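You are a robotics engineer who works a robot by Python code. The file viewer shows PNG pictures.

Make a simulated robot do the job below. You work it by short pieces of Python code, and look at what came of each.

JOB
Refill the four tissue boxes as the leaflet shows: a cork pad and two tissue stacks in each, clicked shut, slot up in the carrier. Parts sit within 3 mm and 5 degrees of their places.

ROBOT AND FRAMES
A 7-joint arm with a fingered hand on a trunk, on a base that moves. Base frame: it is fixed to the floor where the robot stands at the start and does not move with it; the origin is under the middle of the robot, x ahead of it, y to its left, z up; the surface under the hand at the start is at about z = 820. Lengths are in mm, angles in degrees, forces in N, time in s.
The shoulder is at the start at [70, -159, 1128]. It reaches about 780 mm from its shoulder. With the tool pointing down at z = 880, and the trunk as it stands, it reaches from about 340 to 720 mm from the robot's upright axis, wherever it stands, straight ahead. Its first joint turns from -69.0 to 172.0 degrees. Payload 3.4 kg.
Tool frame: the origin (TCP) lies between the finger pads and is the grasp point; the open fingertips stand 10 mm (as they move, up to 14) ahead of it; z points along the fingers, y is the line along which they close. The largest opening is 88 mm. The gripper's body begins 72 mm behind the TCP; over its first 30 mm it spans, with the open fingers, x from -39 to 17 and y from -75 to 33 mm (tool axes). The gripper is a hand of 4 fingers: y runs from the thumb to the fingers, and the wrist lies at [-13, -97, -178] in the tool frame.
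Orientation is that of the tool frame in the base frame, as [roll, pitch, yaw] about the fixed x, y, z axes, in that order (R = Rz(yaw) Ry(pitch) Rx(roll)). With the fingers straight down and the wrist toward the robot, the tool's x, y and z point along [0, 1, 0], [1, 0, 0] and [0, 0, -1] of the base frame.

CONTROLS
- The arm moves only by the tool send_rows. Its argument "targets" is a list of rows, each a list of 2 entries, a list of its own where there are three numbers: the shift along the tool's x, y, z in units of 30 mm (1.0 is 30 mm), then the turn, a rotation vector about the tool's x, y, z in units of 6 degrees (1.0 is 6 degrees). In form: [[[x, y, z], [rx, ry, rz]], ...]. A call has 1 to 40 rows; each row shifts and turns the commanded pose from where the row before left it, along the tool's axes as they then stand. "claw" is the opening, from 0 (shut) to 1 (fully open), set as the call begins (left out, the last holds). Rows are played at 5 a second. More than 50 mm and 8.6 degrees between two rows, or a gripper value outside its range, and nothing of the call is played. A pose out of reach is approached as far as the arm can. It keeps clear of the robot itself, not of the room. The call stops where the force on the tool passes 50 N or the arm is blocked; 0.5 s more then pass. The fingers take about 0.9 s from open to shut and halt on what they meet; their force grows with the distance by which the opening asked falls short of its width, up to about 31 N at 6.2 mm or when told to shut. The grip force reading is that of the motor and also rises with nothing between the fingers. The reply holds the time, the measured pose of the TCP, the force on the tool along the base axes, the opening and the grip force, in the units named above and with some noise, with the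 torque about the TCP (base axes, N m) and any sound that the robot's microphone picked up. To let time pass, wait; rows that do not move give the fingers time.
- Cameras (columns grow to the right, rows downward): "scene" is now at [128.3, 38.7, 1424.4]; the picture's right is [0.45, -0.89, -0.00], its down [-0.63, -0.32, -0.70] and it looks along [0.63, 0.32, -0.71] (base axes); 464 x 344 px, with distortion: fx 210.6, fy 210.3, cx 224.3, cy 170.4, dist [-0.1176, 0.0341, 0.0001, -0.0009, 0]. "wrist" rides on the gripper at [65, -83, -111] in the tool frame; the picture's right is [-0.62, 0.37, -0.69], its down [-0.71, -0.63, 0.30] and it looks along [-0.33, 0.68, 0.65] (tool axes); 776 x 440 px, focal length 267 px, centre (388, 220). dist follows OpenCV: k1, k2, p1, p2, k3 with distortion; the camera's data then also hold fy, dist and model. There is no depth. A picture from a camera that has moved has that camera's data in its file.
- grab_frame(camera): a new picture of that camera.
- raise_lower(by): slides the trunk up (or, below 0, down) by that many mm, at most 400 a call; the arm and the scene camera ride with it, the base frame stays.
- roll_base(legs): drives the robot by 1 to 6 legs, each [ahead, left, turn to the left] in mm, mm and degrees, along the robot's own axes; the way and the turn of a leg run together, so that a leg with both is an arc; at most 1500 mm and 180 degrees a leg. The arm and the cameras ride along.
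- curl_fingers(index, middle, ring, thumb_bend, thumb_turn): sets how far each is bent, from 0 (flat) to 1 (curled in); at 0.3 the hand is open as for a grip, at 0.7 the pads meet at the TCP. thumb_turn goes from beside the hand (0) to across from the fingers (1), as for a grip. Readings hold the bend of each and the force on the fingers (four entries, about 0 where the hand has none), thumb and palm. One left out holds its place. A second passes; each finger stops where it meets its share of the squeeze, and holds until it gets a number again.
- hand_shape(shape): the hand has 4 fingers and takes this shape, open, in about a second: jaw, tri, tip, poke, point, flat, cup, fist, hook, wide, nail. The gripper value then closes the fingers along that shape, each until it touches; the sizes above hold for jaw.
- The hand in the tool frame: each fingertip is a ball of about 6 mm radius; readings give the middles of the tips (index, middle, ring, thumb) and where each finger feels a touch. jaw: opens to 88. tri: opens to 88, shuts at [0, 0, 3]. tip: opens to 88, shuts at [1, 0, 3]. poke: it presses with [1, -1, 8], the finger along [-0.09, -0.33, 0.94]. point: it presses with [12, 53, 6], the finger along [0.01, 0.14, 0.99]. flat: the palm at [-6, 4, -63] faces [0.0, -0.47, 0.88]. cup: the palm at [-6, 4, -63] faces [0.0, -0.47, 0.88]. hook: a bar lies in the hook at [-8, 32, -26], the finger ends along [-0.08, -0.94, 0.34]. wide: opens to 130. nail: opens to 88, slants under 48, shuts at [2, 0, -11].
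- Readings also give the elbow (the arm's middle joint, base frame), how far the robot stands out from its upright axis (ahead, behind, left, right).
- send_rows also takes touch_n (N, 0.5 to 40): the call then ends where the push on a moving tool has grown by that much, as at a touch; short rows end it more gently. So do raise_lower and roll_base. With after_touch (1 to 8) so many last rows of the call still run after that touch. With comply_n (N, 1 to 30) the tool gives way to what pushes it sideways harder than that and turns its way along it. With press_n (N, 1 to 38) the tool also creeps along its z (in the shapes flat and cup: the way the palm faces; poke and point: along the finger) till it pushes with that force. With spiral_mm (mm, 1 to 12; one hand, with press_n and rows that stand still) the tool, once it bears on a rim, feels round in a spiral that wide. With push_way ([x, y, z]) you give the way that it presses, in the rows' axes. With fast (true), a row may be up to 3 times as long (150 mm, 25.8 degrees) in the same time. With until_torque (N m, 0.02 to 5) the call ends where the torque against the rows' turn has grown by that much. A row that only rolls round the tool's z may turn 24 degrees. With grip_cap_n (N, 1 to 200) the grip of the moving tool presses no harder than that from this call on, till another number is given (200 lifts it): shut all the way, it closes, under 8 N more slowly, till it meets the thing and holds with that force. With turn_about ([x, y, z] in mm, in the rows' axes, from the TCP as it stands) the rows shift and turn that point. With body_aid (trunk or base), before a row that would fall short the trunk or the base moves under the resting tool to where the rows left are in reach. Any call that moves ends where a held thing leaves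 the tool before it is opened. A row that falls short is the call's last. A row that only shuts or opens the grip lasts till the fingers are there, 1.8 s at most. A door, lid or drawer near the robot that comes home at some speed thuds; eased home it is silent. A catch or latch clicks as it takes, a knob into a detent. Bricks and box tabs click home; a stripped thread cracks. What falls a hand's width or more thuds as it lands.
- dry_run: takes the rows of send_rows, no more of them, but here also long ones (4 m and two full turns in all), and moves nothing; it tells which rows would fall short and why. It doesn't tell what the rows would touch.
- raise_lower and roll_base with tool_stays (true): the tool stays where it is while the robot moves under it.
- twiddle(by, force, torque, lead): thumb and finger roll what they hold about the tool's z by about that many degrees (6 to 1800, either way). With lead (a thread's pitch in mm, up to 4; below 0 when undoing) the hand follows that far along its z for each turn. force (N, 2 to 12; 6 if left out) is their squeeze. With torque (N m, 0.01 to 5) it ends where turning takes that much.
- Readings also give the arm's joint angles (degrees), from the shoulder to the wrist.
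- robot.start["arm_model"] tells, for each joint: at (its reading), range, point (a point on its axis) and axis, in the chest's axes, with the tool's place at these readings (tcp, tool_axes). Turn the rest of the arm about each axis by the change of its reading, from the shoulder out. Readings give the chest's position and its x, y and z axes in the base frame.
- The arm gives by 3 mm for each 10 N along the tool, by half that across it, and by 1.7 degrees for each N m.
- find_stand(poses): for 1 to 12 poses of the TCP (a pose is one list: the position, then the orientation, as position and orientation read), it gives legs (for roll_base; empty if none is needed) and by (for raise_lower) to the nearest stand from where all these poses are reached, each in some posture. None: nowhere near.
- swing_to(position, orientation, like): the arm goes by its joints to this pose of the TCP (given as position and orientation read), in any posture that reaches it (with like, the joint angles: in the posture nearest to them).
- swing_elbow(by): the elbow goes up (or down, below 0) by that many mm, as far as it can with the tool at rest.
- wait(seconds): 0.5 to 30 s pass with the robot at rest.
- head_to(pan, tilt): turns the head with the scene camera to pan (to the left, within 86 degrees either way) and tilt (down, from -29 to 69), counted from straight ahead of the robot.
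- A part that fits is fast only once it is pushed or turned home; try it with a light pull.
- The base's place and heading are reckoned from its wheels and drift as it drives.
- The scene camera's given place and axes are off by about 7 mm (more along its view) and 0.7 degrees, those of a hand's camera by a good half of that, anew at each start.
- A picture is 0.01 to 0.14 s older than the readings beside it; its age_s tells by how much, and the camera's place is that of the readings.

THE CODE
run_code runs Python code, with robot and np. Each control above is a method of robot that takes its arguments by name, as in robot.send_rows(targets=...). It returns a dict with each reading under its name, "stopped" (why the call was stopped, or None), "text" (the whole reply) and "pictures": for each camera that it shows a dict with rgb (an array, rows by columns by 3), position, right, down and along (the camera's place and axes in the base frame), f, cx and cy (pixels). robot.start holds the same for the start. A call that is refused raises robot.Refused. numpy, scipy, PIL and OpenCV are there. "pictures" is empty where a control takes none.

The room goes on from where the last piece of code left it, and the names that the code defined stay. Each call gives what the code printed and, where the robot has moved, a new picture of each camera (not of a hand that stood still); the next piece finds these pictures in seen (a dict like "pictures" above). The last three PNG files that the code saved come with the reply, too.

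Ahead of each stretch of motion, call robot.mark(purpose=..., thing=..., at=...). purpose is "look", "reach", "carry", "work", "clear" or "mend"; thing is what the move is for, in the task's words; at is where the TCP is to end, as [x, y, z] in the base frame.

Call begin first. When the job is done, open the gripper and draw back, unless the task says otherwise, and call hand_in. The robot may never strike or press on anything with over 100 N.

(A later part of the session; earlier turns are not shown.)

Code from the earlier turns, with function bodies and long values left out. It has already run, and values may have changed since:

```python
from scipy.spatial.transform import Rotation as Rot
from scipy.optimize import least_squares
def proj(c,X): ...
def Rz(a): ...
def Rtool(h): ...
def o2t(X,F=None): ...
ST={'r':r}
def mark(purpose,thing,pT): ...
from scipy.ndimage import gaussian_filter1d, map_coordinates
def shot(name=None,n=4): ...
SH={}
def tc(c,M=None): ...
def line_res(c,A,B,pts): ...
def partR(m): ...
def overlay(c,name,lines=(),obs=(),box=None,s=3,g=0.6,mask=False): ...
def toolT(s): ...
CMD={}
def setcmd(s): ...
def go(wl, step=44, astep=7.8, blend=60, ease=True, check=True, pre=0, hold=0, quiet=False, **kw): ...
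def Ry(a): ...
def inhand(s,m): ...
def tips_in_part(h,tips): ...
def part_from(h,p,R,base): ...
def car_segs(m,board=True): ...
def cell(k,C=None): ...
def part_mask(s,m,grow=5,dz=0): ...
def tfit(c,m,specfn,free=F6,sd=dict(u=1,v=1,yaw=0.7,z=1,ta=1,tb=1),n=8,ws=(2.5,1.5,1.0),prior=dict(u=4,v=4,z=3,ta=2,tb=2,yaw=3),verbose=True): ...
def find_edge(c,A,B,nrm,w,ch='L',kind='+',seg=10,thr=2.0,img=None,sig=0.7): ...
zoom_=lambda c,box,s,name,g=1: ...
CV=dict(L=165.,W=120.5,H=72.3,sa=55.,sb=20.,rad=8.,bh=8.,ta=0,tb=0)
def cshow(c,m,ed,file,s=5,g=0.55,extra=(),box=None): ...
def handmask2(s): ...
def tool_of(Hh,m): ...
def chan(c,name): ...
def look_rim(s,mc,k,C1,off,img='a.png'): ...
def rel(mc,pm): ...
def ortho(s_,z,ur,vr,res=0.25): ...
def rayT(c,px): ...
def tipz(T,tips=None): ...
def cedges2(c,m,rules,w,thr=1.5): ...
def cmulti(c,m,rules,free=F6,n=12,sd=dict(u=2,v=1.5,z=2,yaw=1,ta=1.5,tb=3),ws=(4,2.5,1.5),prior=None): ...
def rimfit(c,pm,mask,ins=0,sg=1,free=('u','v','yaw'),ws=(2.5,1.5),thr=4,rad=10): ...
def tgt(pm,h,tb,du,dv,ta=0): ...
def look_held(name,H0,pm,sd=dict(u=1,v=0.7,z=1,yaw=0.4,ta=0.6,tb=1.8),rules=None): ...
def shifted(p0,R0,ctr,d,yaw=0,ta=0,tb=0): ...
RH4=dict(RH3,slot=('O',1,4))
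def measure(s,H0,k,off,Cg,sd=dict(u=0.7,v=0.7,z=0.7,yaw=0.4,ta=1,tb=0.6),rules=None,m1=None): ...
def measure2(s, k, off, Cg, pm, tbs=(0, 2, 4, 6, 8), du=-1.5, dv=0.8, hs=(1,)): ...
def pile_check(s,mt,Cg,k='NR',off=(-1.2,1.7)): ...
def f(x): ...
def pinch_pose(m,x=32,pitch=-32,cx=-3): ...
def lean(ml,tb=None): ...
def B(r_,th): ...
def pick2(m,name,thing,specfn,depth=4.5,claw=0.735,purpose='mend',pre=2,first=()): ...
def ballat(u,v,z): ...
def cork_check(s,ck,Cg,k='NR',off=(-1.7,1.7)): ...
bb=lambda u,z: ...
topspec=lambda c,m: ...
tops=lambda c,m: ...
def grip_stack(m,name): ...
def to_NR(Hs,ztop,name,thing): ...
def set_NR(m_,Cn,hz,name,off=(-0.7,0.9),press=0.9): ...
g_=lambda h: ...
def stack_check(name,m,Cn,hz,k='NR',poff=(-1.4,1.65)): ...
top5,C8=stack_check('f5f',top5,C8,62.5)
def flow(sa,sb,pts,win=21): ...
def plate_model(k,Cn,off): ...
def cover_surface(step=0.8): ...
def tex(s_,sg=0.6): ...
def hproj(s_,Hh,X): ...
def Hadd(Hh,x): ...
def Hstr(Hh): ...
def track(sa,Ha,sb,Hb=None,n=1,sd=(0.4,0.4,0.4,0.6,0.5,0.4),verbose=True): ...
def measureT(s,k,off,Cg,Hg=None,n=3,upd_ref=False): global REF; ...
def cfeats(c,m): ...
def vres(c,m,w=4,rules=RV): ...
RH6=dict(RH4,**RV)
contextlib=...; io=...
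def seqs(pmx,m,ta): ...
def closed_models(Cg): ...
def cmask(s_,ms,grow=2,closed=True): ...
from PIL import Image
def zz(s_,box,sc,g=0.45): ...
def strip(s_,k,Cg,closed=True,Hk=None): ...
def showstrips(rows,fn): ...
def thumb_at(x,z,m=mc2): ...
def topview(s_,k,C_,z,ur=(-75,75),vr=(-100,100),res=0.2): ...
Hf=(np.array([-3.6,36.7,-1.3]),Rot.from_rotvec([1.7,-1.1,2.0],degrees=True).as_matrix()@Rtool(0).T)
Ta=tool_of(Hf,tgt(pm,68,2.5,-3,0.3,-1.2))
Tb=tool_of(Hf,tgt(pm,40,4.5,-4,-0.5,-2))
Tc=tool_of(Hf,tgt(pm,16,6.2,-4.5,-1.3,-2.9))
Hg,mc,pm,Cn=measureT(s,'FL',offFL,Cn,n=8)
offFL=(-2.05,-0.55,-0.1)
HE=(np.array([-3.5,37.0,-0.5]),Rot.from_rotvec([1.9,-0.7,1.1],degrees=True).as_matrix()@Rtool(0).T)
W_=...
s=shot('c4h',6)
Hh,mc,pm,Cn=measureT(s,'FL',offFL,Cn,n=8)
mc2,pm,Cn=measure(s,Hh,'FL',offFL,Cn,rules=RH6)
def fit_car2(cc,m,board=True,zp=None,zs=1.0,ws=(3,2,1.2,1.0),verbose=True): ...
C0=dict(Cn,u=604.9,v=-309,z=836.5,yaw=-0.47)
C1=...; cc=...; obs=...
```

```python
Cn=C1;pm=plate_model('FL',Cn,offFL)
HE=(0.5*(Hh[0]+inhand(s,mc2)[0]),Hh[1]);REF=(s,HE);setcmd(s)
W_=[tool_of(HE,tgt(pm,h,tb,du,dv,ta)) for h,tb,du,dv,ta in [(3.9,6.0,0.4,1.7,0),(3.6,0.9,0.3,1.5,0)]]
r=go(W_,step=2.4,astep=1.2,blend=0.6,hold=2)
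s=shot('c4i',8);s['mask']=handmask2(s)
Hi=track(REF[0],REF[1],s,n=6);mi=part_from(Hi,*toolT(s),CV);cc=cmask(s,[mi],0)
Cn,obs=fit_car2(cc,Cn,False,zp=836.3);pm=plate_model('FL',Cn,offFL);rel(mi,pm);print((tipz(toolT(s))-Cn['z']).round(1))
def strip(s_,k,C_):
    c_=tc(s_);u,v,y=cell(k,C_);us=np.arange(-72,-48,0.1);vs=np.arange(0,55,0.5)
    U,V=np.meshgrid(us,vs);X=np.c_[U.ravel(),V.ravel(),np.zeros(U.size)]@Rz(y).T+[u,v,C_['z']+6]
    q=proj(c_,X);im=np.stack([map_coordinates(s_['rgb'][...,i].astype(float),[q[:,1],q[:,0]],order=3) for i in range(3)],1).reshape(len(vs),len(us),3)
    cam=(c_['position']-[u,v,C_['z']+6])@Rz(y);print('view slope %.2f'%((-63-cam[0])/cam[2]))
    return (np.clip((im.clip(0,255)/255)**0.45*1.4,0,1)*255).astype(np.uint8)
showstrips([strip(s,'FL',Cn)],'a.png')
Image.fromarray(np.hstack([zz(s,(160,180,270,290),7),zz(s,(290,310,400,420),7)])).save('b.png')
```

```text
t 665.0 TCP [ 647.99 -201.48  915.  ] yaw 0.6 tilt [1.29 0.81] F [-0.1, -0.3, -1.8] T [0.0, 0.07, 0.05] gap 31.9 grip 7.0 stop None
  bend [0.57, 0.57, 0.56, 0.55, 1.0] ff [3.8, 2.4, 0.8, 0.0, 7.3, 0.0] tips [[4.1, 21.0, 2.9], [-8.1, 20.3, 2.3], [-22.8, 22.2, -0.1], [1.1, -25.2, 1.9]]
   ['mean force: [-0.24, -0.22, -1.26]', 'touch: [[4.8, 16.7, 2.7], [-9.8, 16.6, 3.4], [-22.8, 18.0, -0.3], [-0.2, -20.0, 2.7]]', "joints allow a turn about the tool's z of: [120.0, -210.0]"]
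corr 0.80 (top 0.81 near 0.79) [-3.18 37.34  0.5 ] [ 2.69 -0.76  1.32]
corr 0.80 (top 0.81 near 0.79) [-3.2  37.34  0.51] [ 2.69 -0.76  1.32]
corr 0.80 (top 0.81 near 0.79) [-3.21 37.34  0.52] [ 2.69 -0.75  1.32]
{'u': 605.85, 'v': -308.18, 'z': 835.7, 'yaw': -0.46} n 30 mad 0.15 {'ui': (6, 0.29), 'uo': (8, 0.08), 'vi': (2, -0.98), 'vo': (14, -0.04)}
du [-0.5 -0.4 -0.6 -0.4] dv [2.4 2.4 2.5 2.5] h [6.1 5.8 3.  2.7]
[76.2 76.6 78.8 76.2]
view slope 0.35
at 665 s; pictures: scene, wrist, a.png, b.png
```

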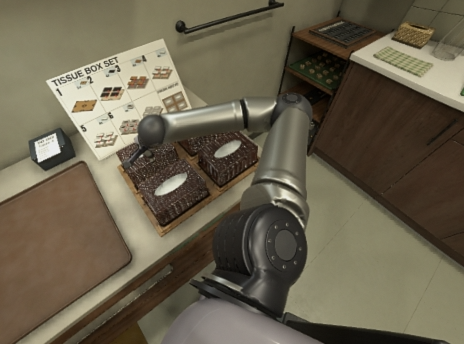

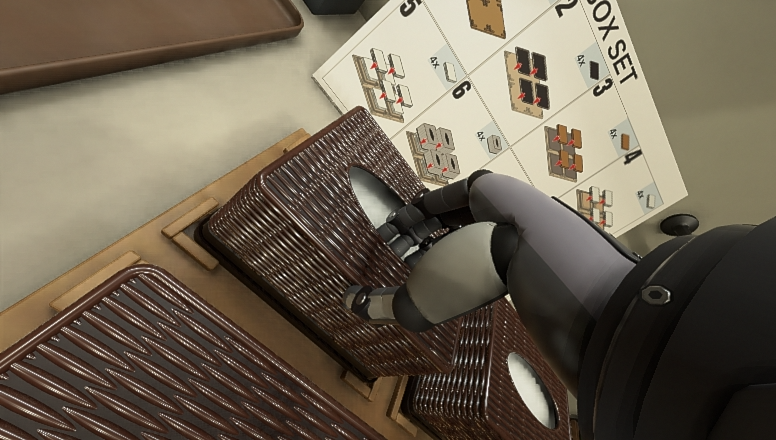

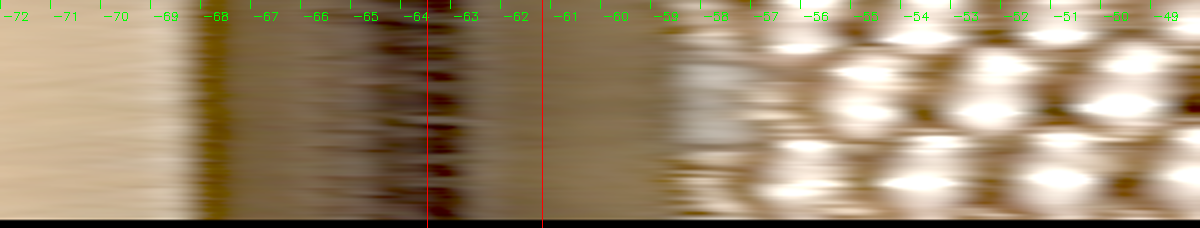

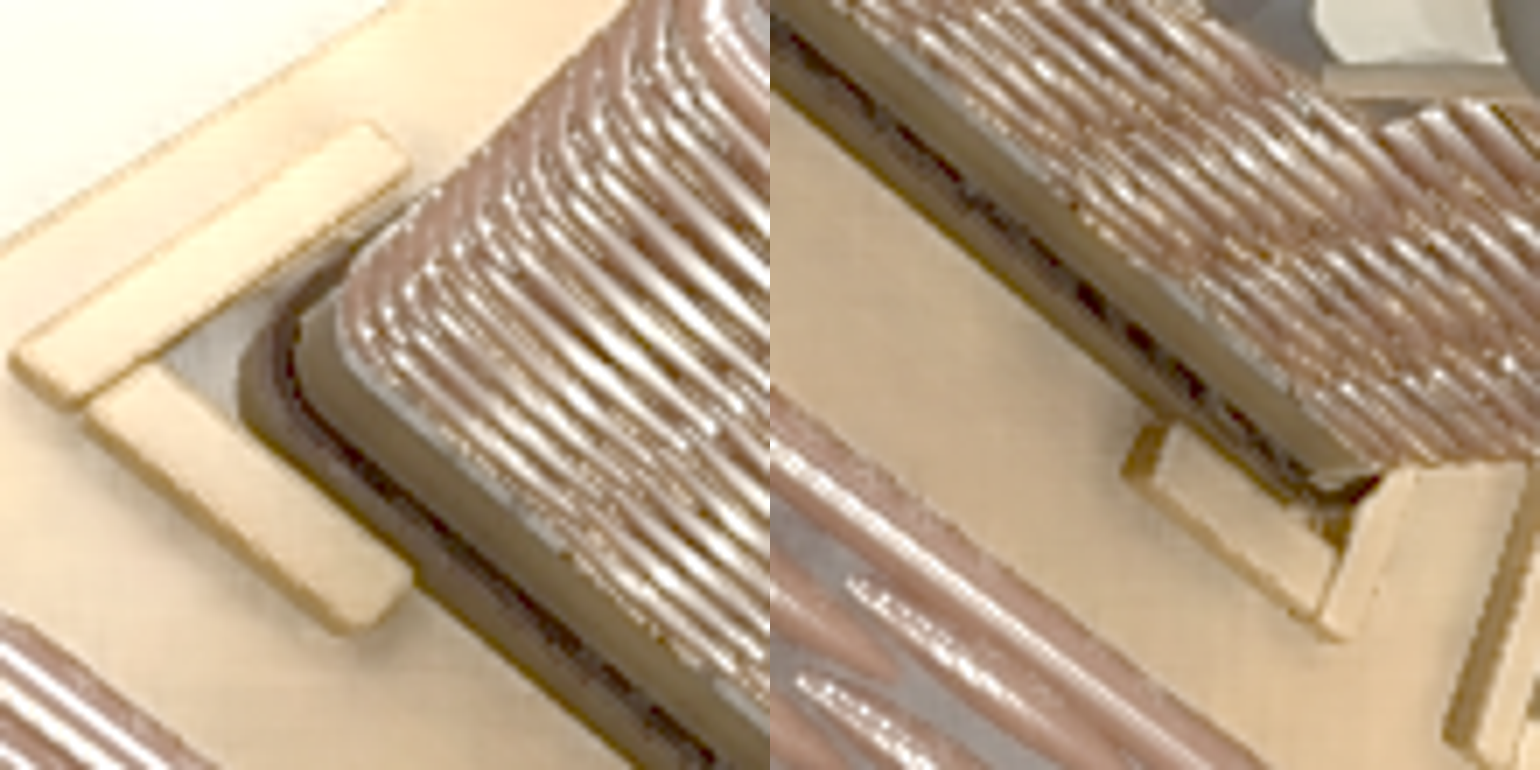

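```python
setcmd(s);p0,R0=CMD['p'].copy(),CMD['R'].copy()
mark('clear','box cover',p0+[4,0,17])
r=go([(p0+[1,0,6],R0),(p0+[4,0,17],Rtool(-0.6))],step=8,blend=3,pre=4,claw=0.41)
s=shot('c4j',8);s['mask']=handmask2(s);c=tc(s)
mj,ed=cmulti(c,tgt(pm,0.5,0,0,1.0),RH6,n=12,sd=dict(u=0.7,v=0.7,z=0.7,yaw=0.4,ta=0.6,tb=0.6),ws=(3,2,1.2));cc=cmask(s,[mj],0)
Cn,obs=fit_car2(cc,Cn,False,zp=836.3);pm=plate_model('FL',Cn,offFL);rel(mj,pm);print(mj['z']-Cn['z'])
showstrips([strip(s,'FL',Cn)],'a.png')
Image.fromarray(np.hstack([zz(s,(140,190,250,300),7),zz(s,(280,310,390,420),7)])).save('b.png')
```

```text
t 667.9 TCP [ 652.44 -201.16  930.1 ] yaw -0.8 tilt [ 0.1 -0. ] F [-0.1, 0.6, 1.2] T [-0.01, 0.02, 0.0] gap 53.6 grip 0.0 stop None
  bend [0.46, 0.46, 0.46, 0.46, 0.99] ff [0.0, 0.0, 0.0, 0.0, 0.0, 0.1] tips [[5.2, 32.4, 2.8], [-9.4, 32.5, 3.7], [-23.3, 32.9, -0.7], [0.3, -33.9, 2.4]]
   ["joints allow a turn about the tool's z of: [190.0, -210.0]"]
{'u': 684.04, 'v': -203.7, 'yaw': -0.6, 'z': 912.3, 'ta': 0.24, 'tb': 0.04} inl 59
    topcleft n3 -0.18±0.10 | topleft n11 0.00±0.16 | botcnear n3 -0.02±0.13 | botnear n20 -0.01±0.08 | topcright n1 -0.41±0.00 | topright n1 -1.13±0.00 | topfar n10 0.03±0.06 | slot n11 0.01±0.24 | vleft n3 0.50±0.47
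{'u': 604.84, 'v': -309.11, 'z': 836.72, 'yaw': -0.5} n 32 mad 0.10 {'ui': (5, 0.05), 'uo': (9, 0.04), 'vi': (3, -1.07), 'vo': (15, -0.08)}
du [-0.1 -0.1 -0.1 -0.1] dv [1.7 1.7 1.7 1.7] h [1.4 0.8 1.3 0.7]
75.57928895222187
view slope 0.29
at 668 s; pictures: scene, wrist, a.png, b.png
```

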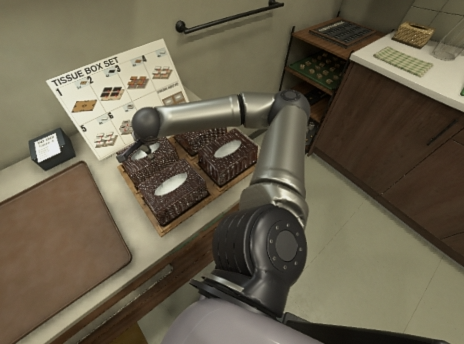

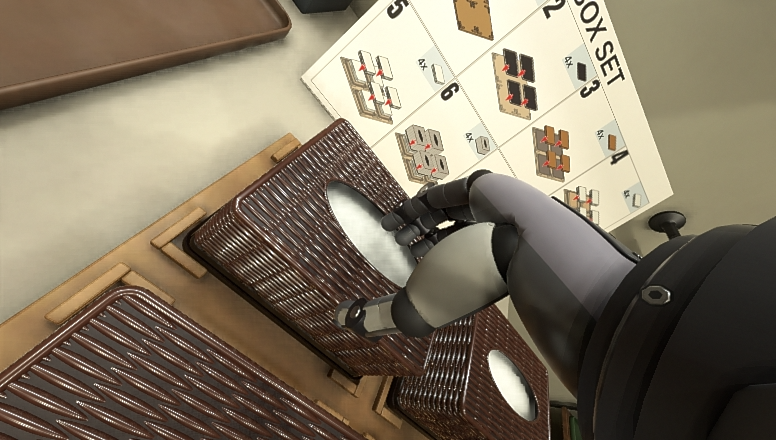

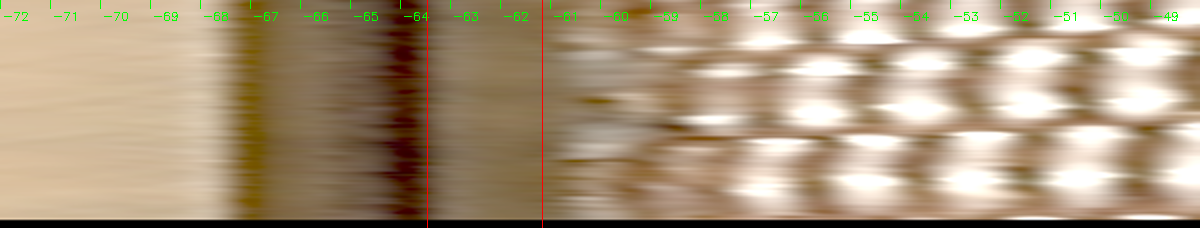

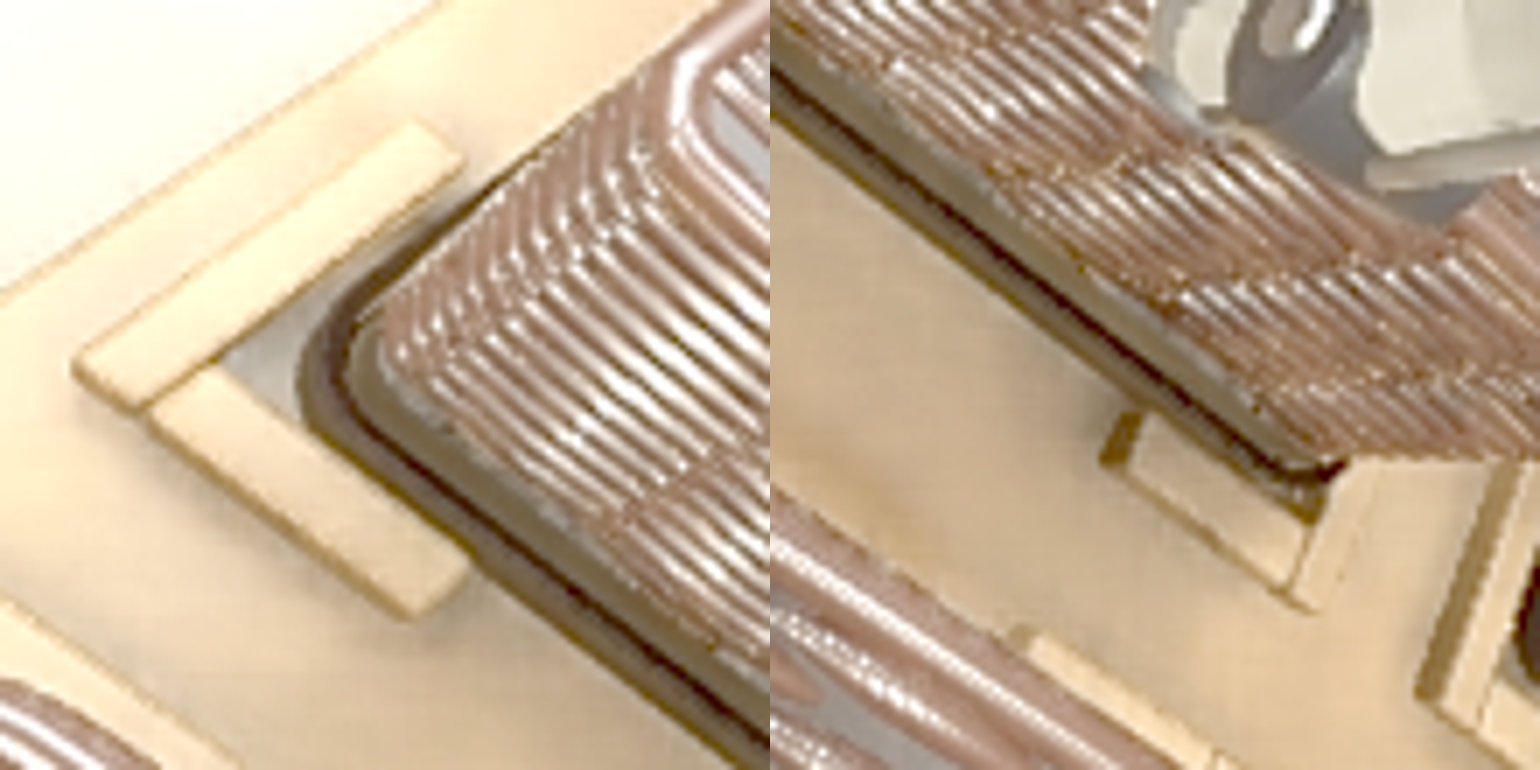

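```python
setcmd(s);ctr=np.array([mj['u'],mj['v']+2.5,Cn['z']+74.7]);Rp=Ry(-0.7)@Rtool(mj['yaw'])
mark('work','box cover',ctr+[0,0,7])
r=go([(ctr+[0,0,18],Rp)],step=14,claw=0.6,grip_cap_n=200,quiet=True)
r=go([(ctr+[0,0,0],Rp)],step=2.5,ease=False,touch_n=7)
s=shot('c4k',8);s['mask']=handmask2(s);c=tc(s)
mk4,ed=cmulti(c,tgt(pm,-1,0,0,1.0),RH4,n=12,sd=dict(u=0.7,v=0.7,z=0.7,yaw=0.4,ta=0.6,tb=0.6),ws=(3,2,1.2));cc=cmask(s,[mk4],0)
Cn,obs=fit_car2(cc,Cn,False,zp=836.3);pm=plate_model('FL',Cn,offFL);rel(mk4,pm);print(mk4['z']-Cn['z'],Hstr(inhand(s,mk4)))
showstrips([strip(s,'FL',Cn)],'a.png');zoom_(s,(90,200,440,440),4,'b.png',0.5)
```

```text
t 671.3 TCP [ 686.15 -202.38  919.7 ] yaw -0.8 tilt [ 0.9  -0.31] F [-1.9, -0.3, 3.0] T [-0.01, -0.1, -0.02] gap 78.5 grip 0.1 stop stopped in row 8: the force on the tool changed by as much as was asked; the commanded pose now lies on the row's line, as far along as the tool got
  bend [0.34, 0.35, 0.35, 0.36, 0.98] ff [0.1, 2.7, 0.0, 0.0, 0.3, 0.1] tips [[4.5, 44.6, 3.4], [-8.7, 44.9, 2.3], [-22.8, 44.8, -0.1], [-0.2, -45.9, 1.9]]
   ['touch: [-, [-7.3, 45.5, 9.8], -, [0.2, -45.4, 8.0]]', "joints allow a turn about the tool's z of: [140.0, -200.0]", 'heard: snap', "stopped in row 8: the force on the tool changed by as much as was asked; the commanded pose now lies on the row's line, as far along as the tool got"]
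{'u': 683.21, 'v': -203.05, 'yaw': -0.55, 'z': 909.84, 'ta': 0.95, 'tb': 0.52} inl 56
    topcleft n3 -0.38±0.05 | topleft n10 0.20±0.16 | botcnear n2 -0.57±0.12 | botnear n20 0.02±0.10 | topcright n1 0.08±0.00 | topright n2 -0.35±0.26 | topfar n8 0.27±0.20 | slot n19 0.24±0.37
{'u': 603.73, 'v': -308.44, 'z': 836.05, 'yaw': -0.53} n 22 mad 0.14 {'ui': (4, -0.08), 'uo': (6, 0.03), 'vi': (3, -1.02), 'vo': (9, -0.04)}
du [-0.6 -0.4 -0.6 -0.4] dv [2.6 2.6 2.8 2.8] h [ 1.  -1.4 -0.  -2.4]
73.78555592521775 [-2.84 -1.28  9.03] [ 1.25  1.13 -0.21]
view slope 0.13
at 671 s; pictures: scene, wrist, a.png, b.png
```

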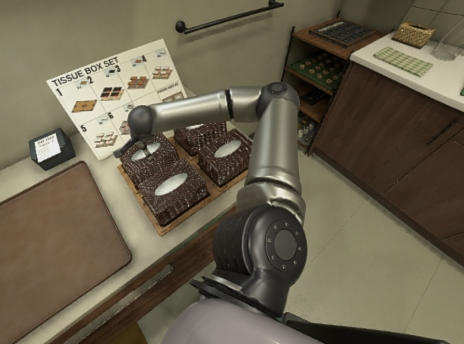

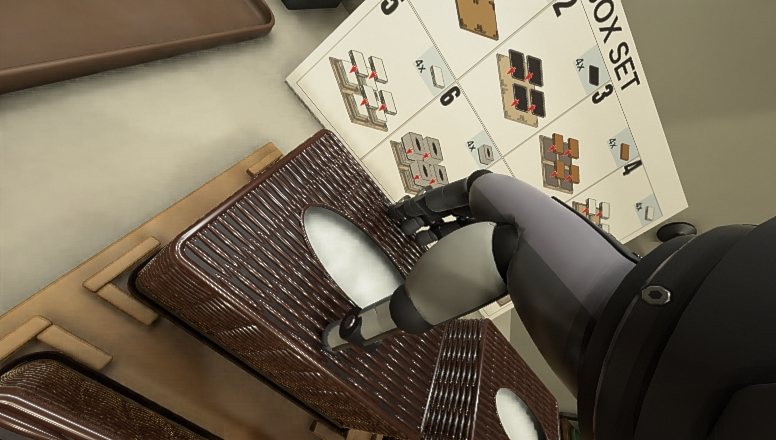

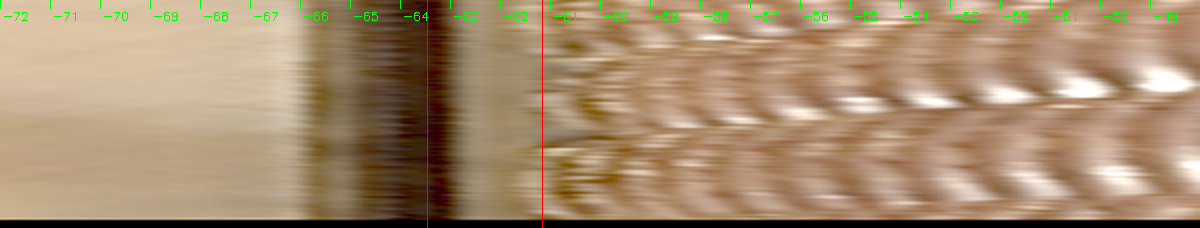

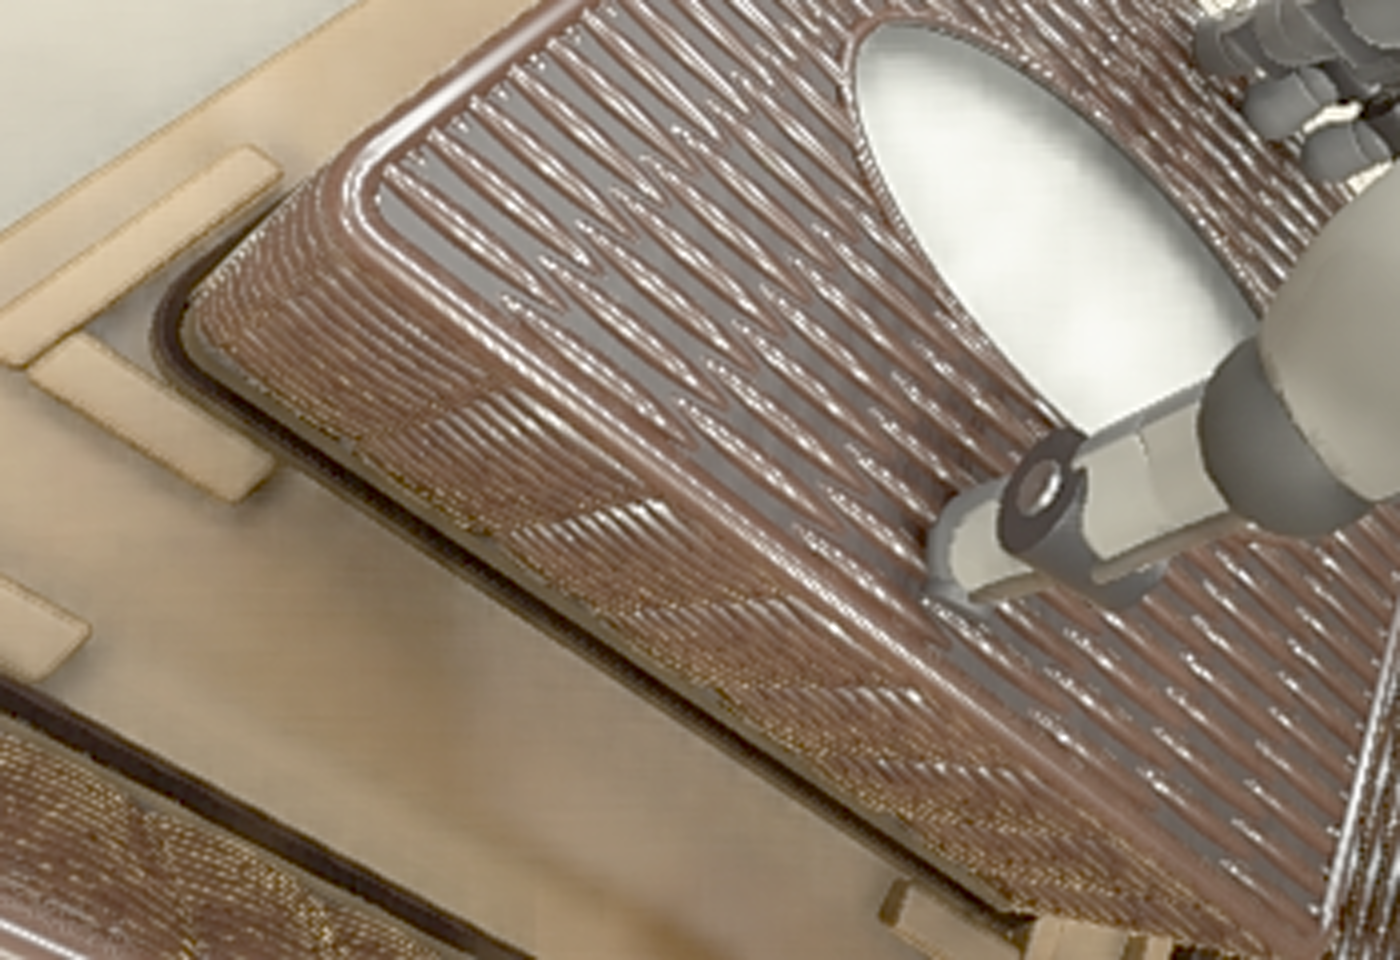

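```python
setcmd(s);p0,R0=CMD['p'].copy(),CMD['R'].copy()
mb=dict(mk4,u=mk4['u']+0.2,ta=0,tb=0,z=Cn['z']+74.0);tips=np.array(ST['r']['fingertips']);th=np.array([-0.2,-46,2.3]);Rn=Ry(-13)@Rtool(-0.55)
def thumb_at(x,z,R=None,m=None):
    m=m or mb;R=Rn if R is None else R
    return (np.array([m['u'],m['v']-1.3,m['z']])+partR(m)@np.array([x,0,z])-R@th,R)
W_=[(p0+[-1,0,7],R0),thumb_at(-68.5,12,Ry(-9)@Rtool(-0.55)),thumb_at(-67.5,-9),thumb_at(-59.8,-9)]
for w in W_: print(w[0].round(1),(tipz(w)-mb['z']).round(1),((tips@w[1].T+w[0]-[mb['u'],mb['v'],0])[:,0]).round(1))
mark('work','tissue box',W_[3][0])
r=go(W_[:3],step=10,astep=4,blend=4,hold=1)
s=shot('c4l',8);s['mask']=handmask2(s);c=tc(s)
ml,ed=cmulti(c,mb,RH6,free=('u','v','yaw','z'),n=8,sd=dict(u=0.7,v=0.7,z=0.7,yaw=0.3),ws=(3,2,1.2));cc=cmask(s,[ml],0)
Cl,obs=fit_car2(cc,Cn,False,zp=836.3);print(tips_in_part(inhand(s,ml),r['fingertips']).round(1));cshow(c,ml,ed,'b.png',s=3,box=(120,60,480,420),g=0.5)
showstrips([strip(s,'FL',Cl)],'a.png')
```

```text
[ 683.4 -200.2  925.9] [12.9 14.1 16.5 13.3] [ 44.7  44.8  44.5 -45.9]
[ 660.  -203.9  931.5] [25.  26.2 28.5 12.4] [ 21.2  21.2  20.6 -68.5]
[ 660.2 -203.9  913.6] [10.3 11.4 13.7 -8.6] [ 21.1  21.   20.2 -67.5]
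[ 667.9 -204.   913.6] [10.3 11.4 13.7 -8.6] [ 28.8  28.7  27.9 -59.8]
t 673.3 TCP [ 661.72 -205.83  913.8 ] yaw -0.7 tilt [12.89  0.25] F [0.2, 0.2, -0.4] T [0.01, 0.0, -0.03] gap 79.0 grip 0.1 stop None
  bend [0.34, 0.34, 0.35, 0.36, 0.98] ff [0.0, 0.0, 0.0, 0.0, 0.0, 0.0] tips [[4.5, 44.6, 3.4], [-8.6, 44.9, 4.5], [-22.8, 44.8, -0.1], [0.0, -45.1, 1.6]]
   ["joints allow a turn about the tool's z of: [110.0, -220.0]"]
{'u': 686.24, 'v': -201.96, 'yaw': -0.65, 'z': 907.49} inl 53
    topcleft n2 0.27±0.16 | topleft n14 -0.14±0.12 | botcnear n1 -0.13±0.00 | botnear n20 -0.07±0.08 | topcright n1 0.55±0.00 | topfar n9 0.93±0.68 | slot n20 0.04±0.67 | vleft n7 0.29±0.12
{'u': 604.83, 'v': -307.89, 'z': 836.11, 'yaw': -0.47} n 20 mad 0.32 {'ui': (6, 0.24), 'uo': (3, 0.19), 'vi': (4, -1.02), 'vo': (7, 0.26)}
[[ 18.2   2.4  12. ]
 [ 18.7 -10.7  10.9]
 [ 17.6 -25.   15.2]
 [-69.7  -2.2  -6.4]]
view slope 0.45
at 673 s; pictures: scene, wrist, b.png, a.png
```

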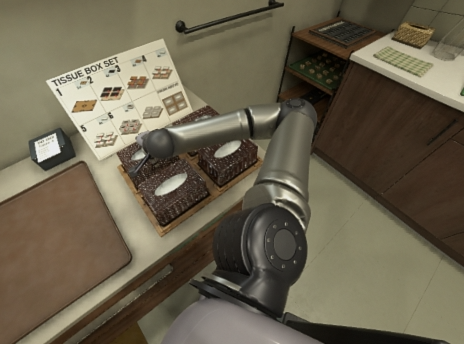

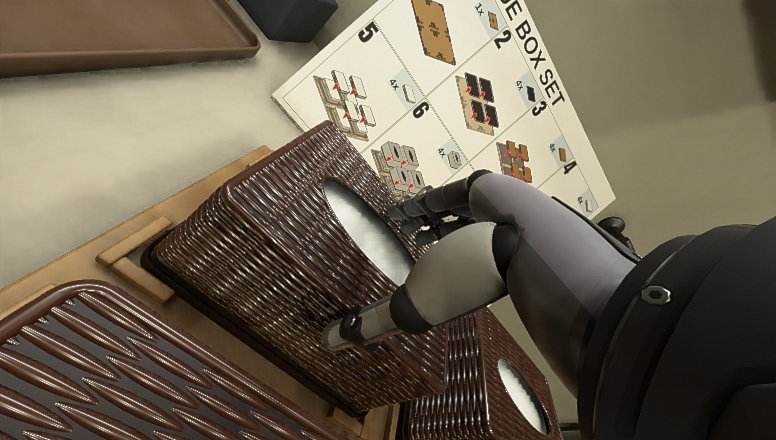

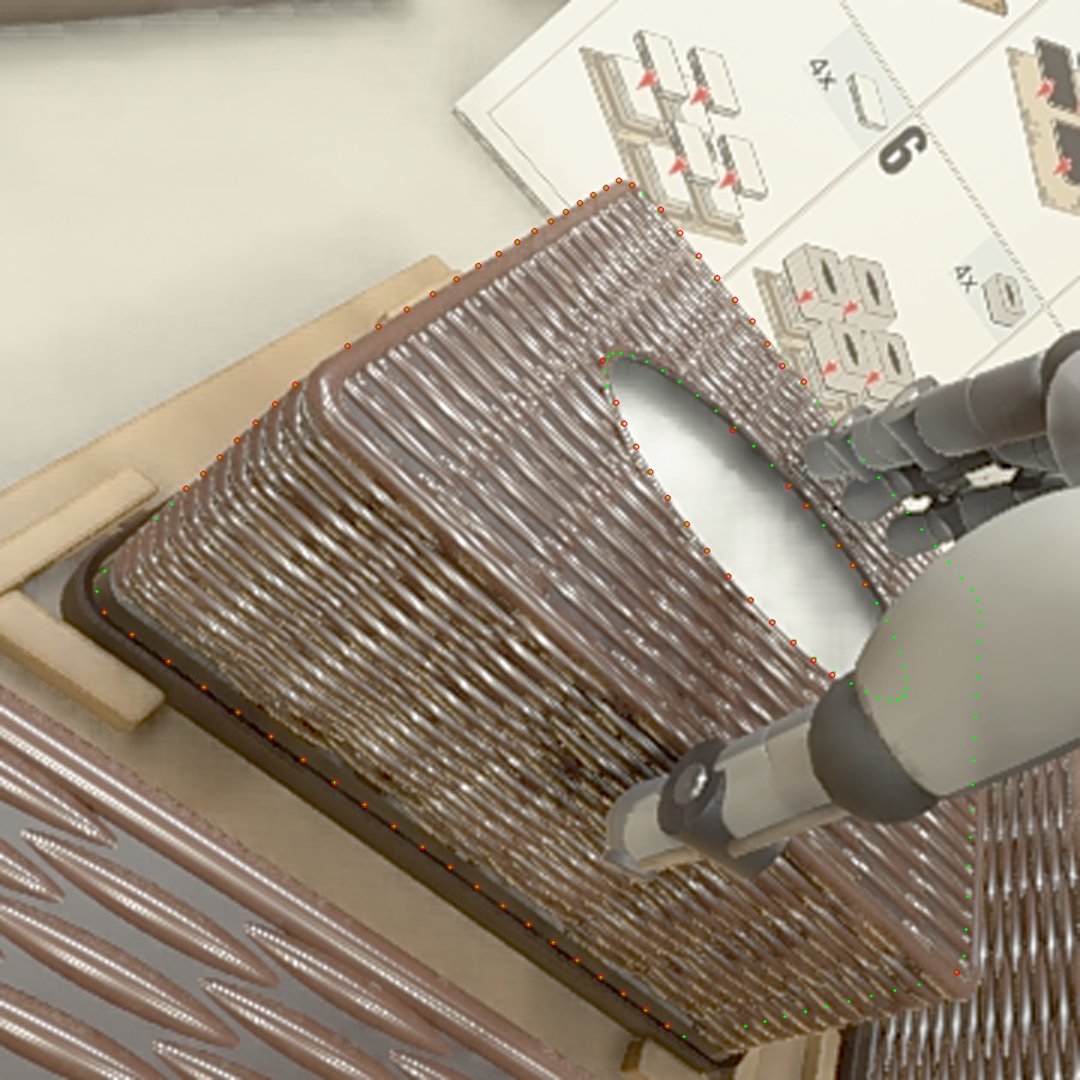

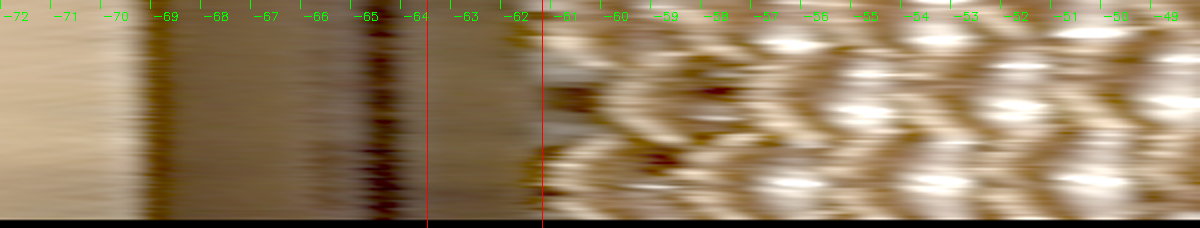

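```python
setcmd(s);p0,R0=CMD['p'].copy(),CMD['R'].copy();u,v,y=cell('FL',Cl)
thw=p0+R0@np.array([-0.1,-45.6,2.0]);xth=thw[0]-(u-2.0);print('thumb',xth,thw[1]-v,thw[2]-Cl['z'])
d=float(np.clip(-60.6-xth,5.5,8.5));print(d)
r=go([(p0+[d,0,0],R0)],step=1.6,ease=False,hold=2)
s=shot('c4m',8);s['mask']=handmask2(s);cc=cmask(s,[dict(ml,u=ml['u']+1)],0)
Cm_,obs=fit_car2(cc,Cl,False,zp=836.3)
showstrips([strip(SH['c4l'],'FL',Cl),strip(s,'FL',Cm_)],'a.png')
Image.fromarray(np.hstack([zz(SH['c4l'],(95,205,205,315),7),zz(s,(90,205,200,315),7)])).save('b.png')
```

```text
thumb -67.84520511802111 -0.18765782728749514 64.49828983943894
7.2452051180211114
t 674.8 TCP [ 667.05 -205.35  912.  ] yaw -0.6 tilt [12.79  0.28] F [-1.1, -0.6, 0.3] T [-0.01, 0.04, 0.02] gap 79.0 grip 0.2 stop None
  bend [0.34, 0.34, 0.35, 0.36, 0.98] ff [0.0, 0.0, 0.0, 0.0, 1.3, 0.0] tips [[4.5, 44.6, 3.4], [-8.6, 44.9, 4.5], [-22.8, 44.8, -0.1], [-0.2, -47.0, 2.0]]
   ['mean force: [-1.1, -0.37, 0.17]', 'touch: [-, -, -, [0.0, -40.6, 3.2]]', "joints allow a turn about the tool's z of: [110.0, -220.0]"]
{'u': 605.85, 'v': -308.99, 'z': 836.94, 'yaw': -0.06} n 17 mad 0.16 {'ui': (5, 0.11), 'uo': (3, 0.07), 'vi': (4, -1.02), 'vo': (5, -0.06)}
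view slope 0.45
view slope 0.41
at 675 s; pictures: scene, wrist, a.png, b.png
```

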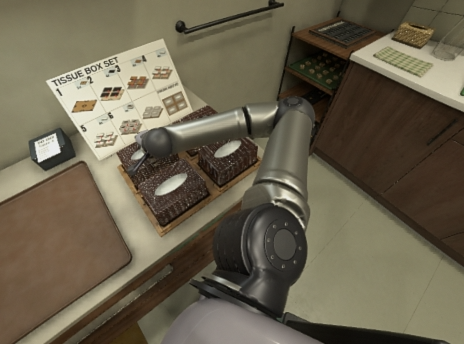

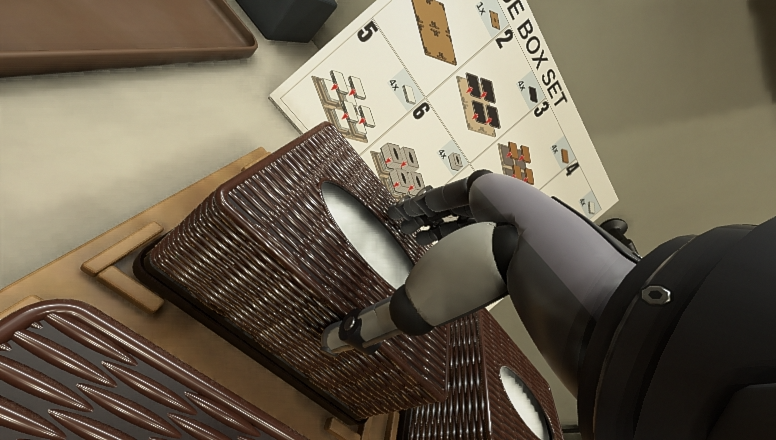

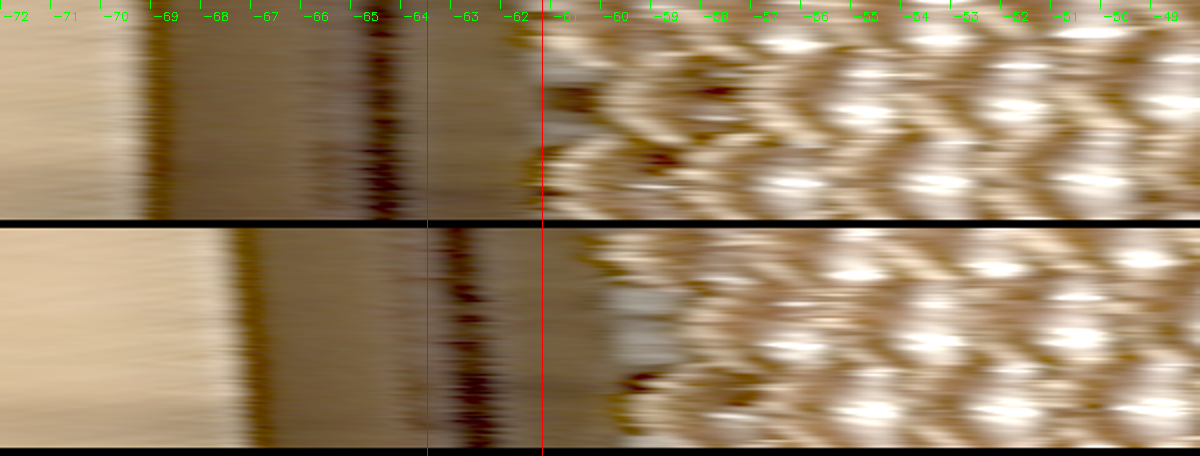

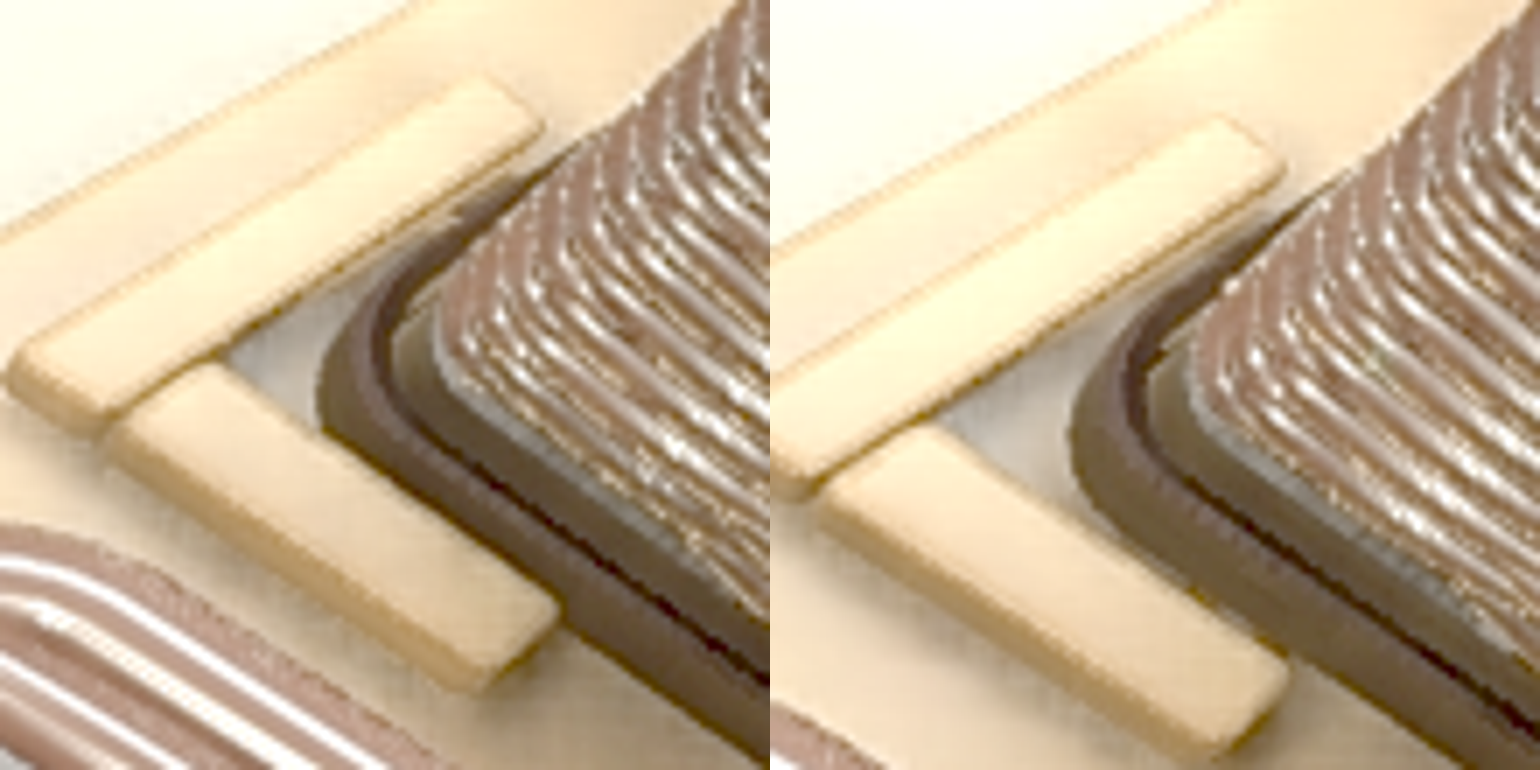

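```python
cells={'NL':(525,-203),'FR':(684,-414),'NR':(523,-413),'FL':(686,-203)}
for nm_,(cu,cv) in cells.items():
    o=[]
    for k_,s_ in SH.items():
        try:
            p,R=toolT(s_)
            if abs(p[0]-cu)<22 and abs(p[1]-cv)<22: o.append('%s t%.0f z%.0f g%.0f'%(k_,s_['r']['time'],p[2],s_['r']['finger_gap']))
        except Exception as e: pass
    print(nm_,o)
```

```text
NL ['q4b t170 z854 g96', 'q4c t172 z843 g96', 'q4d t174 z839 g96', 'q4d2 t175 z839 g93', 'q4e t176 z871 g88', 'k1e t192 z955 g60', 'k1f t192 z955 g60', 'k1i t200 z848 g86', 'k1j t208 z848 g87', 'k1k t209 z843 g87', 'k1l t210 z844 g88', 'k1m t213 z844 g88', 't3d t344 z1013 g88', 't3e t346 z873 g87', 't3f t347 z870 g88', 't4_ t349 z915 g95', 't7d t427 z1013 g82', 't7e t429 z900 g88', 't7f t430 z896 g88', 't8_ t433 z939 g94', 'c1q t497 z920 g53', 'c1r t498 z922 g52', 'c1s t500 z937 g52', 'c1t t502 z919 g77', 'c1u t504 z919 g79', 'f1l t526 z998 g17', 'f2d t543 z957 g85', 'f2e t545 z990 g94', 'f4a t554 z982 g97', 'f4b t555 z955 g97', 'f4c t558 z970 g86', 'f5a t568 z957 g97', 'f5b t569 z930 g97', 'f5c t572 z944 g84']
FR ['q1b t45 z853 g98', 'q1c t46 z840 g98', 'q1d t48 z839 g100', 'q1e t50 z838 g100', 'q1f t52 z836 g101', 'q1g t54 z837 g84', 'q1h t55 z865 g77', 'k2d t231 z1009 g87', 'k2e t233 z846 g87', 'k2f t234 z846 g87', 't2d t323 z1011 g81', 't2e t324 z875 g81', 't2f t326 z870 g81', 't3_ t328 z914 g93', 't6d t406 z1016 g89', 't6e t408 z898 g88', 't6f t409 z892 g83', 't7_ t412 z936 g96', 'c3m t644 z918 g78']
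NR ['q3b t106 z853 g96', 'q3c t108 z840 g96', 'q3d t109 z841 g90', 'q3e t111 z881 g89', 'k4d t277 z1009 g86', 'k4e t279 z850 g86', 'k4f t280 z844 g81', 't4d t365 z1013 g85', 't4e t367 z873 g85', 't4f t368 z869 g85', 't5_ t370 z912 g97', 't8d t449 z1011 g87', 't8e t451 z901 g87', 't8f t452 z894 g86', 'c1_ t454 z936 g103', 'c1j t481 z989 g22', 'f1a t507 z921 g102', 'f1b t509 z895 g98', 'f1c t511 z895 g55', 'f1d t511 z895 g55', 'f1e t513 z895 g34', 'f1f t514 z894 g33', 'f1g t515 z894 g39', 'f1h t519 z905 g58', 'f1i t520 z901 g36', 'f1j t522 z902 g18', 'f1k t523 z916 g18', 'f3b t550 z858 g59', 'f4d t561 z876 g87', 'f4e t563 z873 g87', 'f4f t566 z913 g97', 'f5d t576 z904 g81', 'f5e t577 z896 g87', 'f5f t580 z935 g94', 'c2k t609 z919 g78']
FL ['q2b t79 z854 g95', 'q2c t81 z839 g95', 'q2d t84 z840 g68', 'q2e t85 z844 g62', 'k3d t252 z1008 g87', 'k3e t254 z847 g87', 'k3f t255 z845 g87', 't1d t301 z1012 g85', 't1e t303 z873 g85', 't1f t304 z870 g86', 't1g t306 z913 g95', 't5d t386 z1013 g81', 't5e t388 z897 g81', 't5f t389 z894 g81', 't6_ t391 z939 g97', 'c4_ t646 z952 g54', 'c4k t671 z919 g78', 'c4m t675 z913 g79']
at 675 s; pictures: none, as the robot has not moved
```

```python
def best_car(cc,rng=((0,0),(4,0),(4,-3),(0,-3),(7,0),(7,-3),(7,-6),(4,3),(0,3),(-3,0),(-3,3),(4,-6))):
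    best=None
    for du,dv in rng:
        Cg=dict(Cn,u=604.6+du,v=-308.3+dv,z=836.8,yaw=-0.45)
        try: C1,obs=fit_car2(cc,Cg,False,zp=836.8,verbose=False)
        except Exception: continue
        n=sum(len(o[1]) for o in obs)
        if best is None or n>best[0]: best=(n,C1)
    return best
for k,k_,hz in [('NL','t4_',38.5),('NL','t8_',63),('FR','t3_',38.5),('FR','t7_',63),('NR','f4f',38.5),('NR','f5f',63)]:
    s_=SH[k_];s_['mask']=handmask2(s_);c_=tc(s_);p,R=toolT(s_)
    mt=dict(top5,u=p[0],v=p[1],yaw=-0.5,z=837+hz);cc=dict(c_,mask=c_['mask']|part_mask(s_,dict(mt,H=hz+2),4))
    n,C1=best_car(cc);u,v,y=cell(k,C1)
    with contextlib.redirect_stdout(io.StringIO()):
        m2,ob=tfit(c_,dict(top5,u=u,v=v,yaw=y,z=C1['z']+hz),tops,free=('u','v','yaw','z'),n=6,ws=(3,2,1.2),prior=dict(u=4,v=4,z=1,yaw=2))
        p_,px=rimfit(c_,plate_model(k,C1,{'NL':(0.9,-0.5,0),'FR':(-0.2,-0.4,0),'NR':(-1.4,1.6,0)}[k]),c_['mask']|part_mask(s_,dict(m2,H=hz+2),2))
    print(k,k_,n,{q:round(C1[q],1) for q in('u','v','z','yaw')},'stack-cell %.2f %.2f yaw %.2f h %.1f'%(m2['u']-u,m2['v']-v,m2['yaw']-y,m2['z']-C1['z']),'plate %.2f %.2f %.2f'%(p_['u']-u,p_['v']-v,p_['yaw']-y))
```

```text
NL t4_ 57 {'u': 612.3, 'v': -308.4, 'z': 837.0, 'yaw': -0.4} stack-cell 0.51 0.17 yaw 0.02 h 38.5 plate 1.01 -0.60 -0.05
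NL t8_ 53 {'u': 605.0, 'v': -313.3, 'z': 835.4, 'yaw': -1.0} stack-cell -2.25 -1.14 yaw 0.17 h 64.3 plate 0.97 -0.66 -0.04
FR t3_ 48 {'u': 612.4, 'v': -310.1, 'z': 836.8, 'yaw': -0.5} stack-cell -2.11 -0.23 yaw 0.75 h 38.8 plate -1.22 -0.36 -0.10
FR t7_ 55 {'u': 607.7, 'v': -308.4, 'z': 835.9, 'yaw': -0.5} stack-cell -0.67 0.36 yaw 0.11 h 63.1 plate -1.01 -0.28 -0.06
NR f4f 82 {'u': 605.1, 'v': -307.6, 'z': 837.4, 'yaw': -0.5} stack-cell -1.95 1.35 yaw 0.71 h 38.5 plate -1.37 1.61 -0.11
NR f5f 80 {'u': 603.9, 'v': -308.3, 'z': 836.9, 'yaw': -0.5} stack-cell -0.77 0.68 yaw 0.42 h 63.3 plate -1.36 1.54 -0.16
at 675 s; pictures: none, as the robot has not moved
```

```python
ims=[]
for k,k_,hz in [('NL','t8_',63),('FR','t3_',38.5)]:
    s_=SH[k_];c_=tc(s_);p,R=toolT(s_)
    mt=dict(top5,u=p[0],v=p[1],yaw=-0.5,z=837+hz);cc=dict(c_,mask=c_['mask']|part_mask(s_,dict(mt,H=hz+2),4))
    n,C1=best_car(cc);fit_car2(cc,C1,False,zp=836.8)
    im1,rect=topview(s_,k,C1,0.0);rect(131.6,176.2,(0,255,0))
    im2,rect=topview(s_,k,C1,hz);rect(87.4,139.3,(255,0,0));ims.append(np.vstack([im1,im2]))
    u,v,y=cell(k,C1);print((c_['position']-[u,v,C1['z']]).round(1))
Image.fromarray(ims[0]).save('a.png');Image.fromarray(ims[1]).save('b.png')
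```

```text
{'u': 604.94, 'v': -313.34, 'z': 835.43, 'yaw': -1.02} n 54 mad 0.25 {'ui': (9, 0.18), 'uo': (7, 0.06), 'vi': (17, -0.33), 'vo': (21, -0.14)}
[-87.6  62.4 215.5]
{'u': 612.42, 'v': -310.06, 'z': 836.82, 'yaw': -0.46} n 48 mad 0.26 {'ui': (10, 0.1), 'uo': (6, 0.31), 'vi': (13, -0.19), 'vo': (19, 0.15)}
[-89.   61.  190.2]
at 675 s; pictures: a.png, b.png
```

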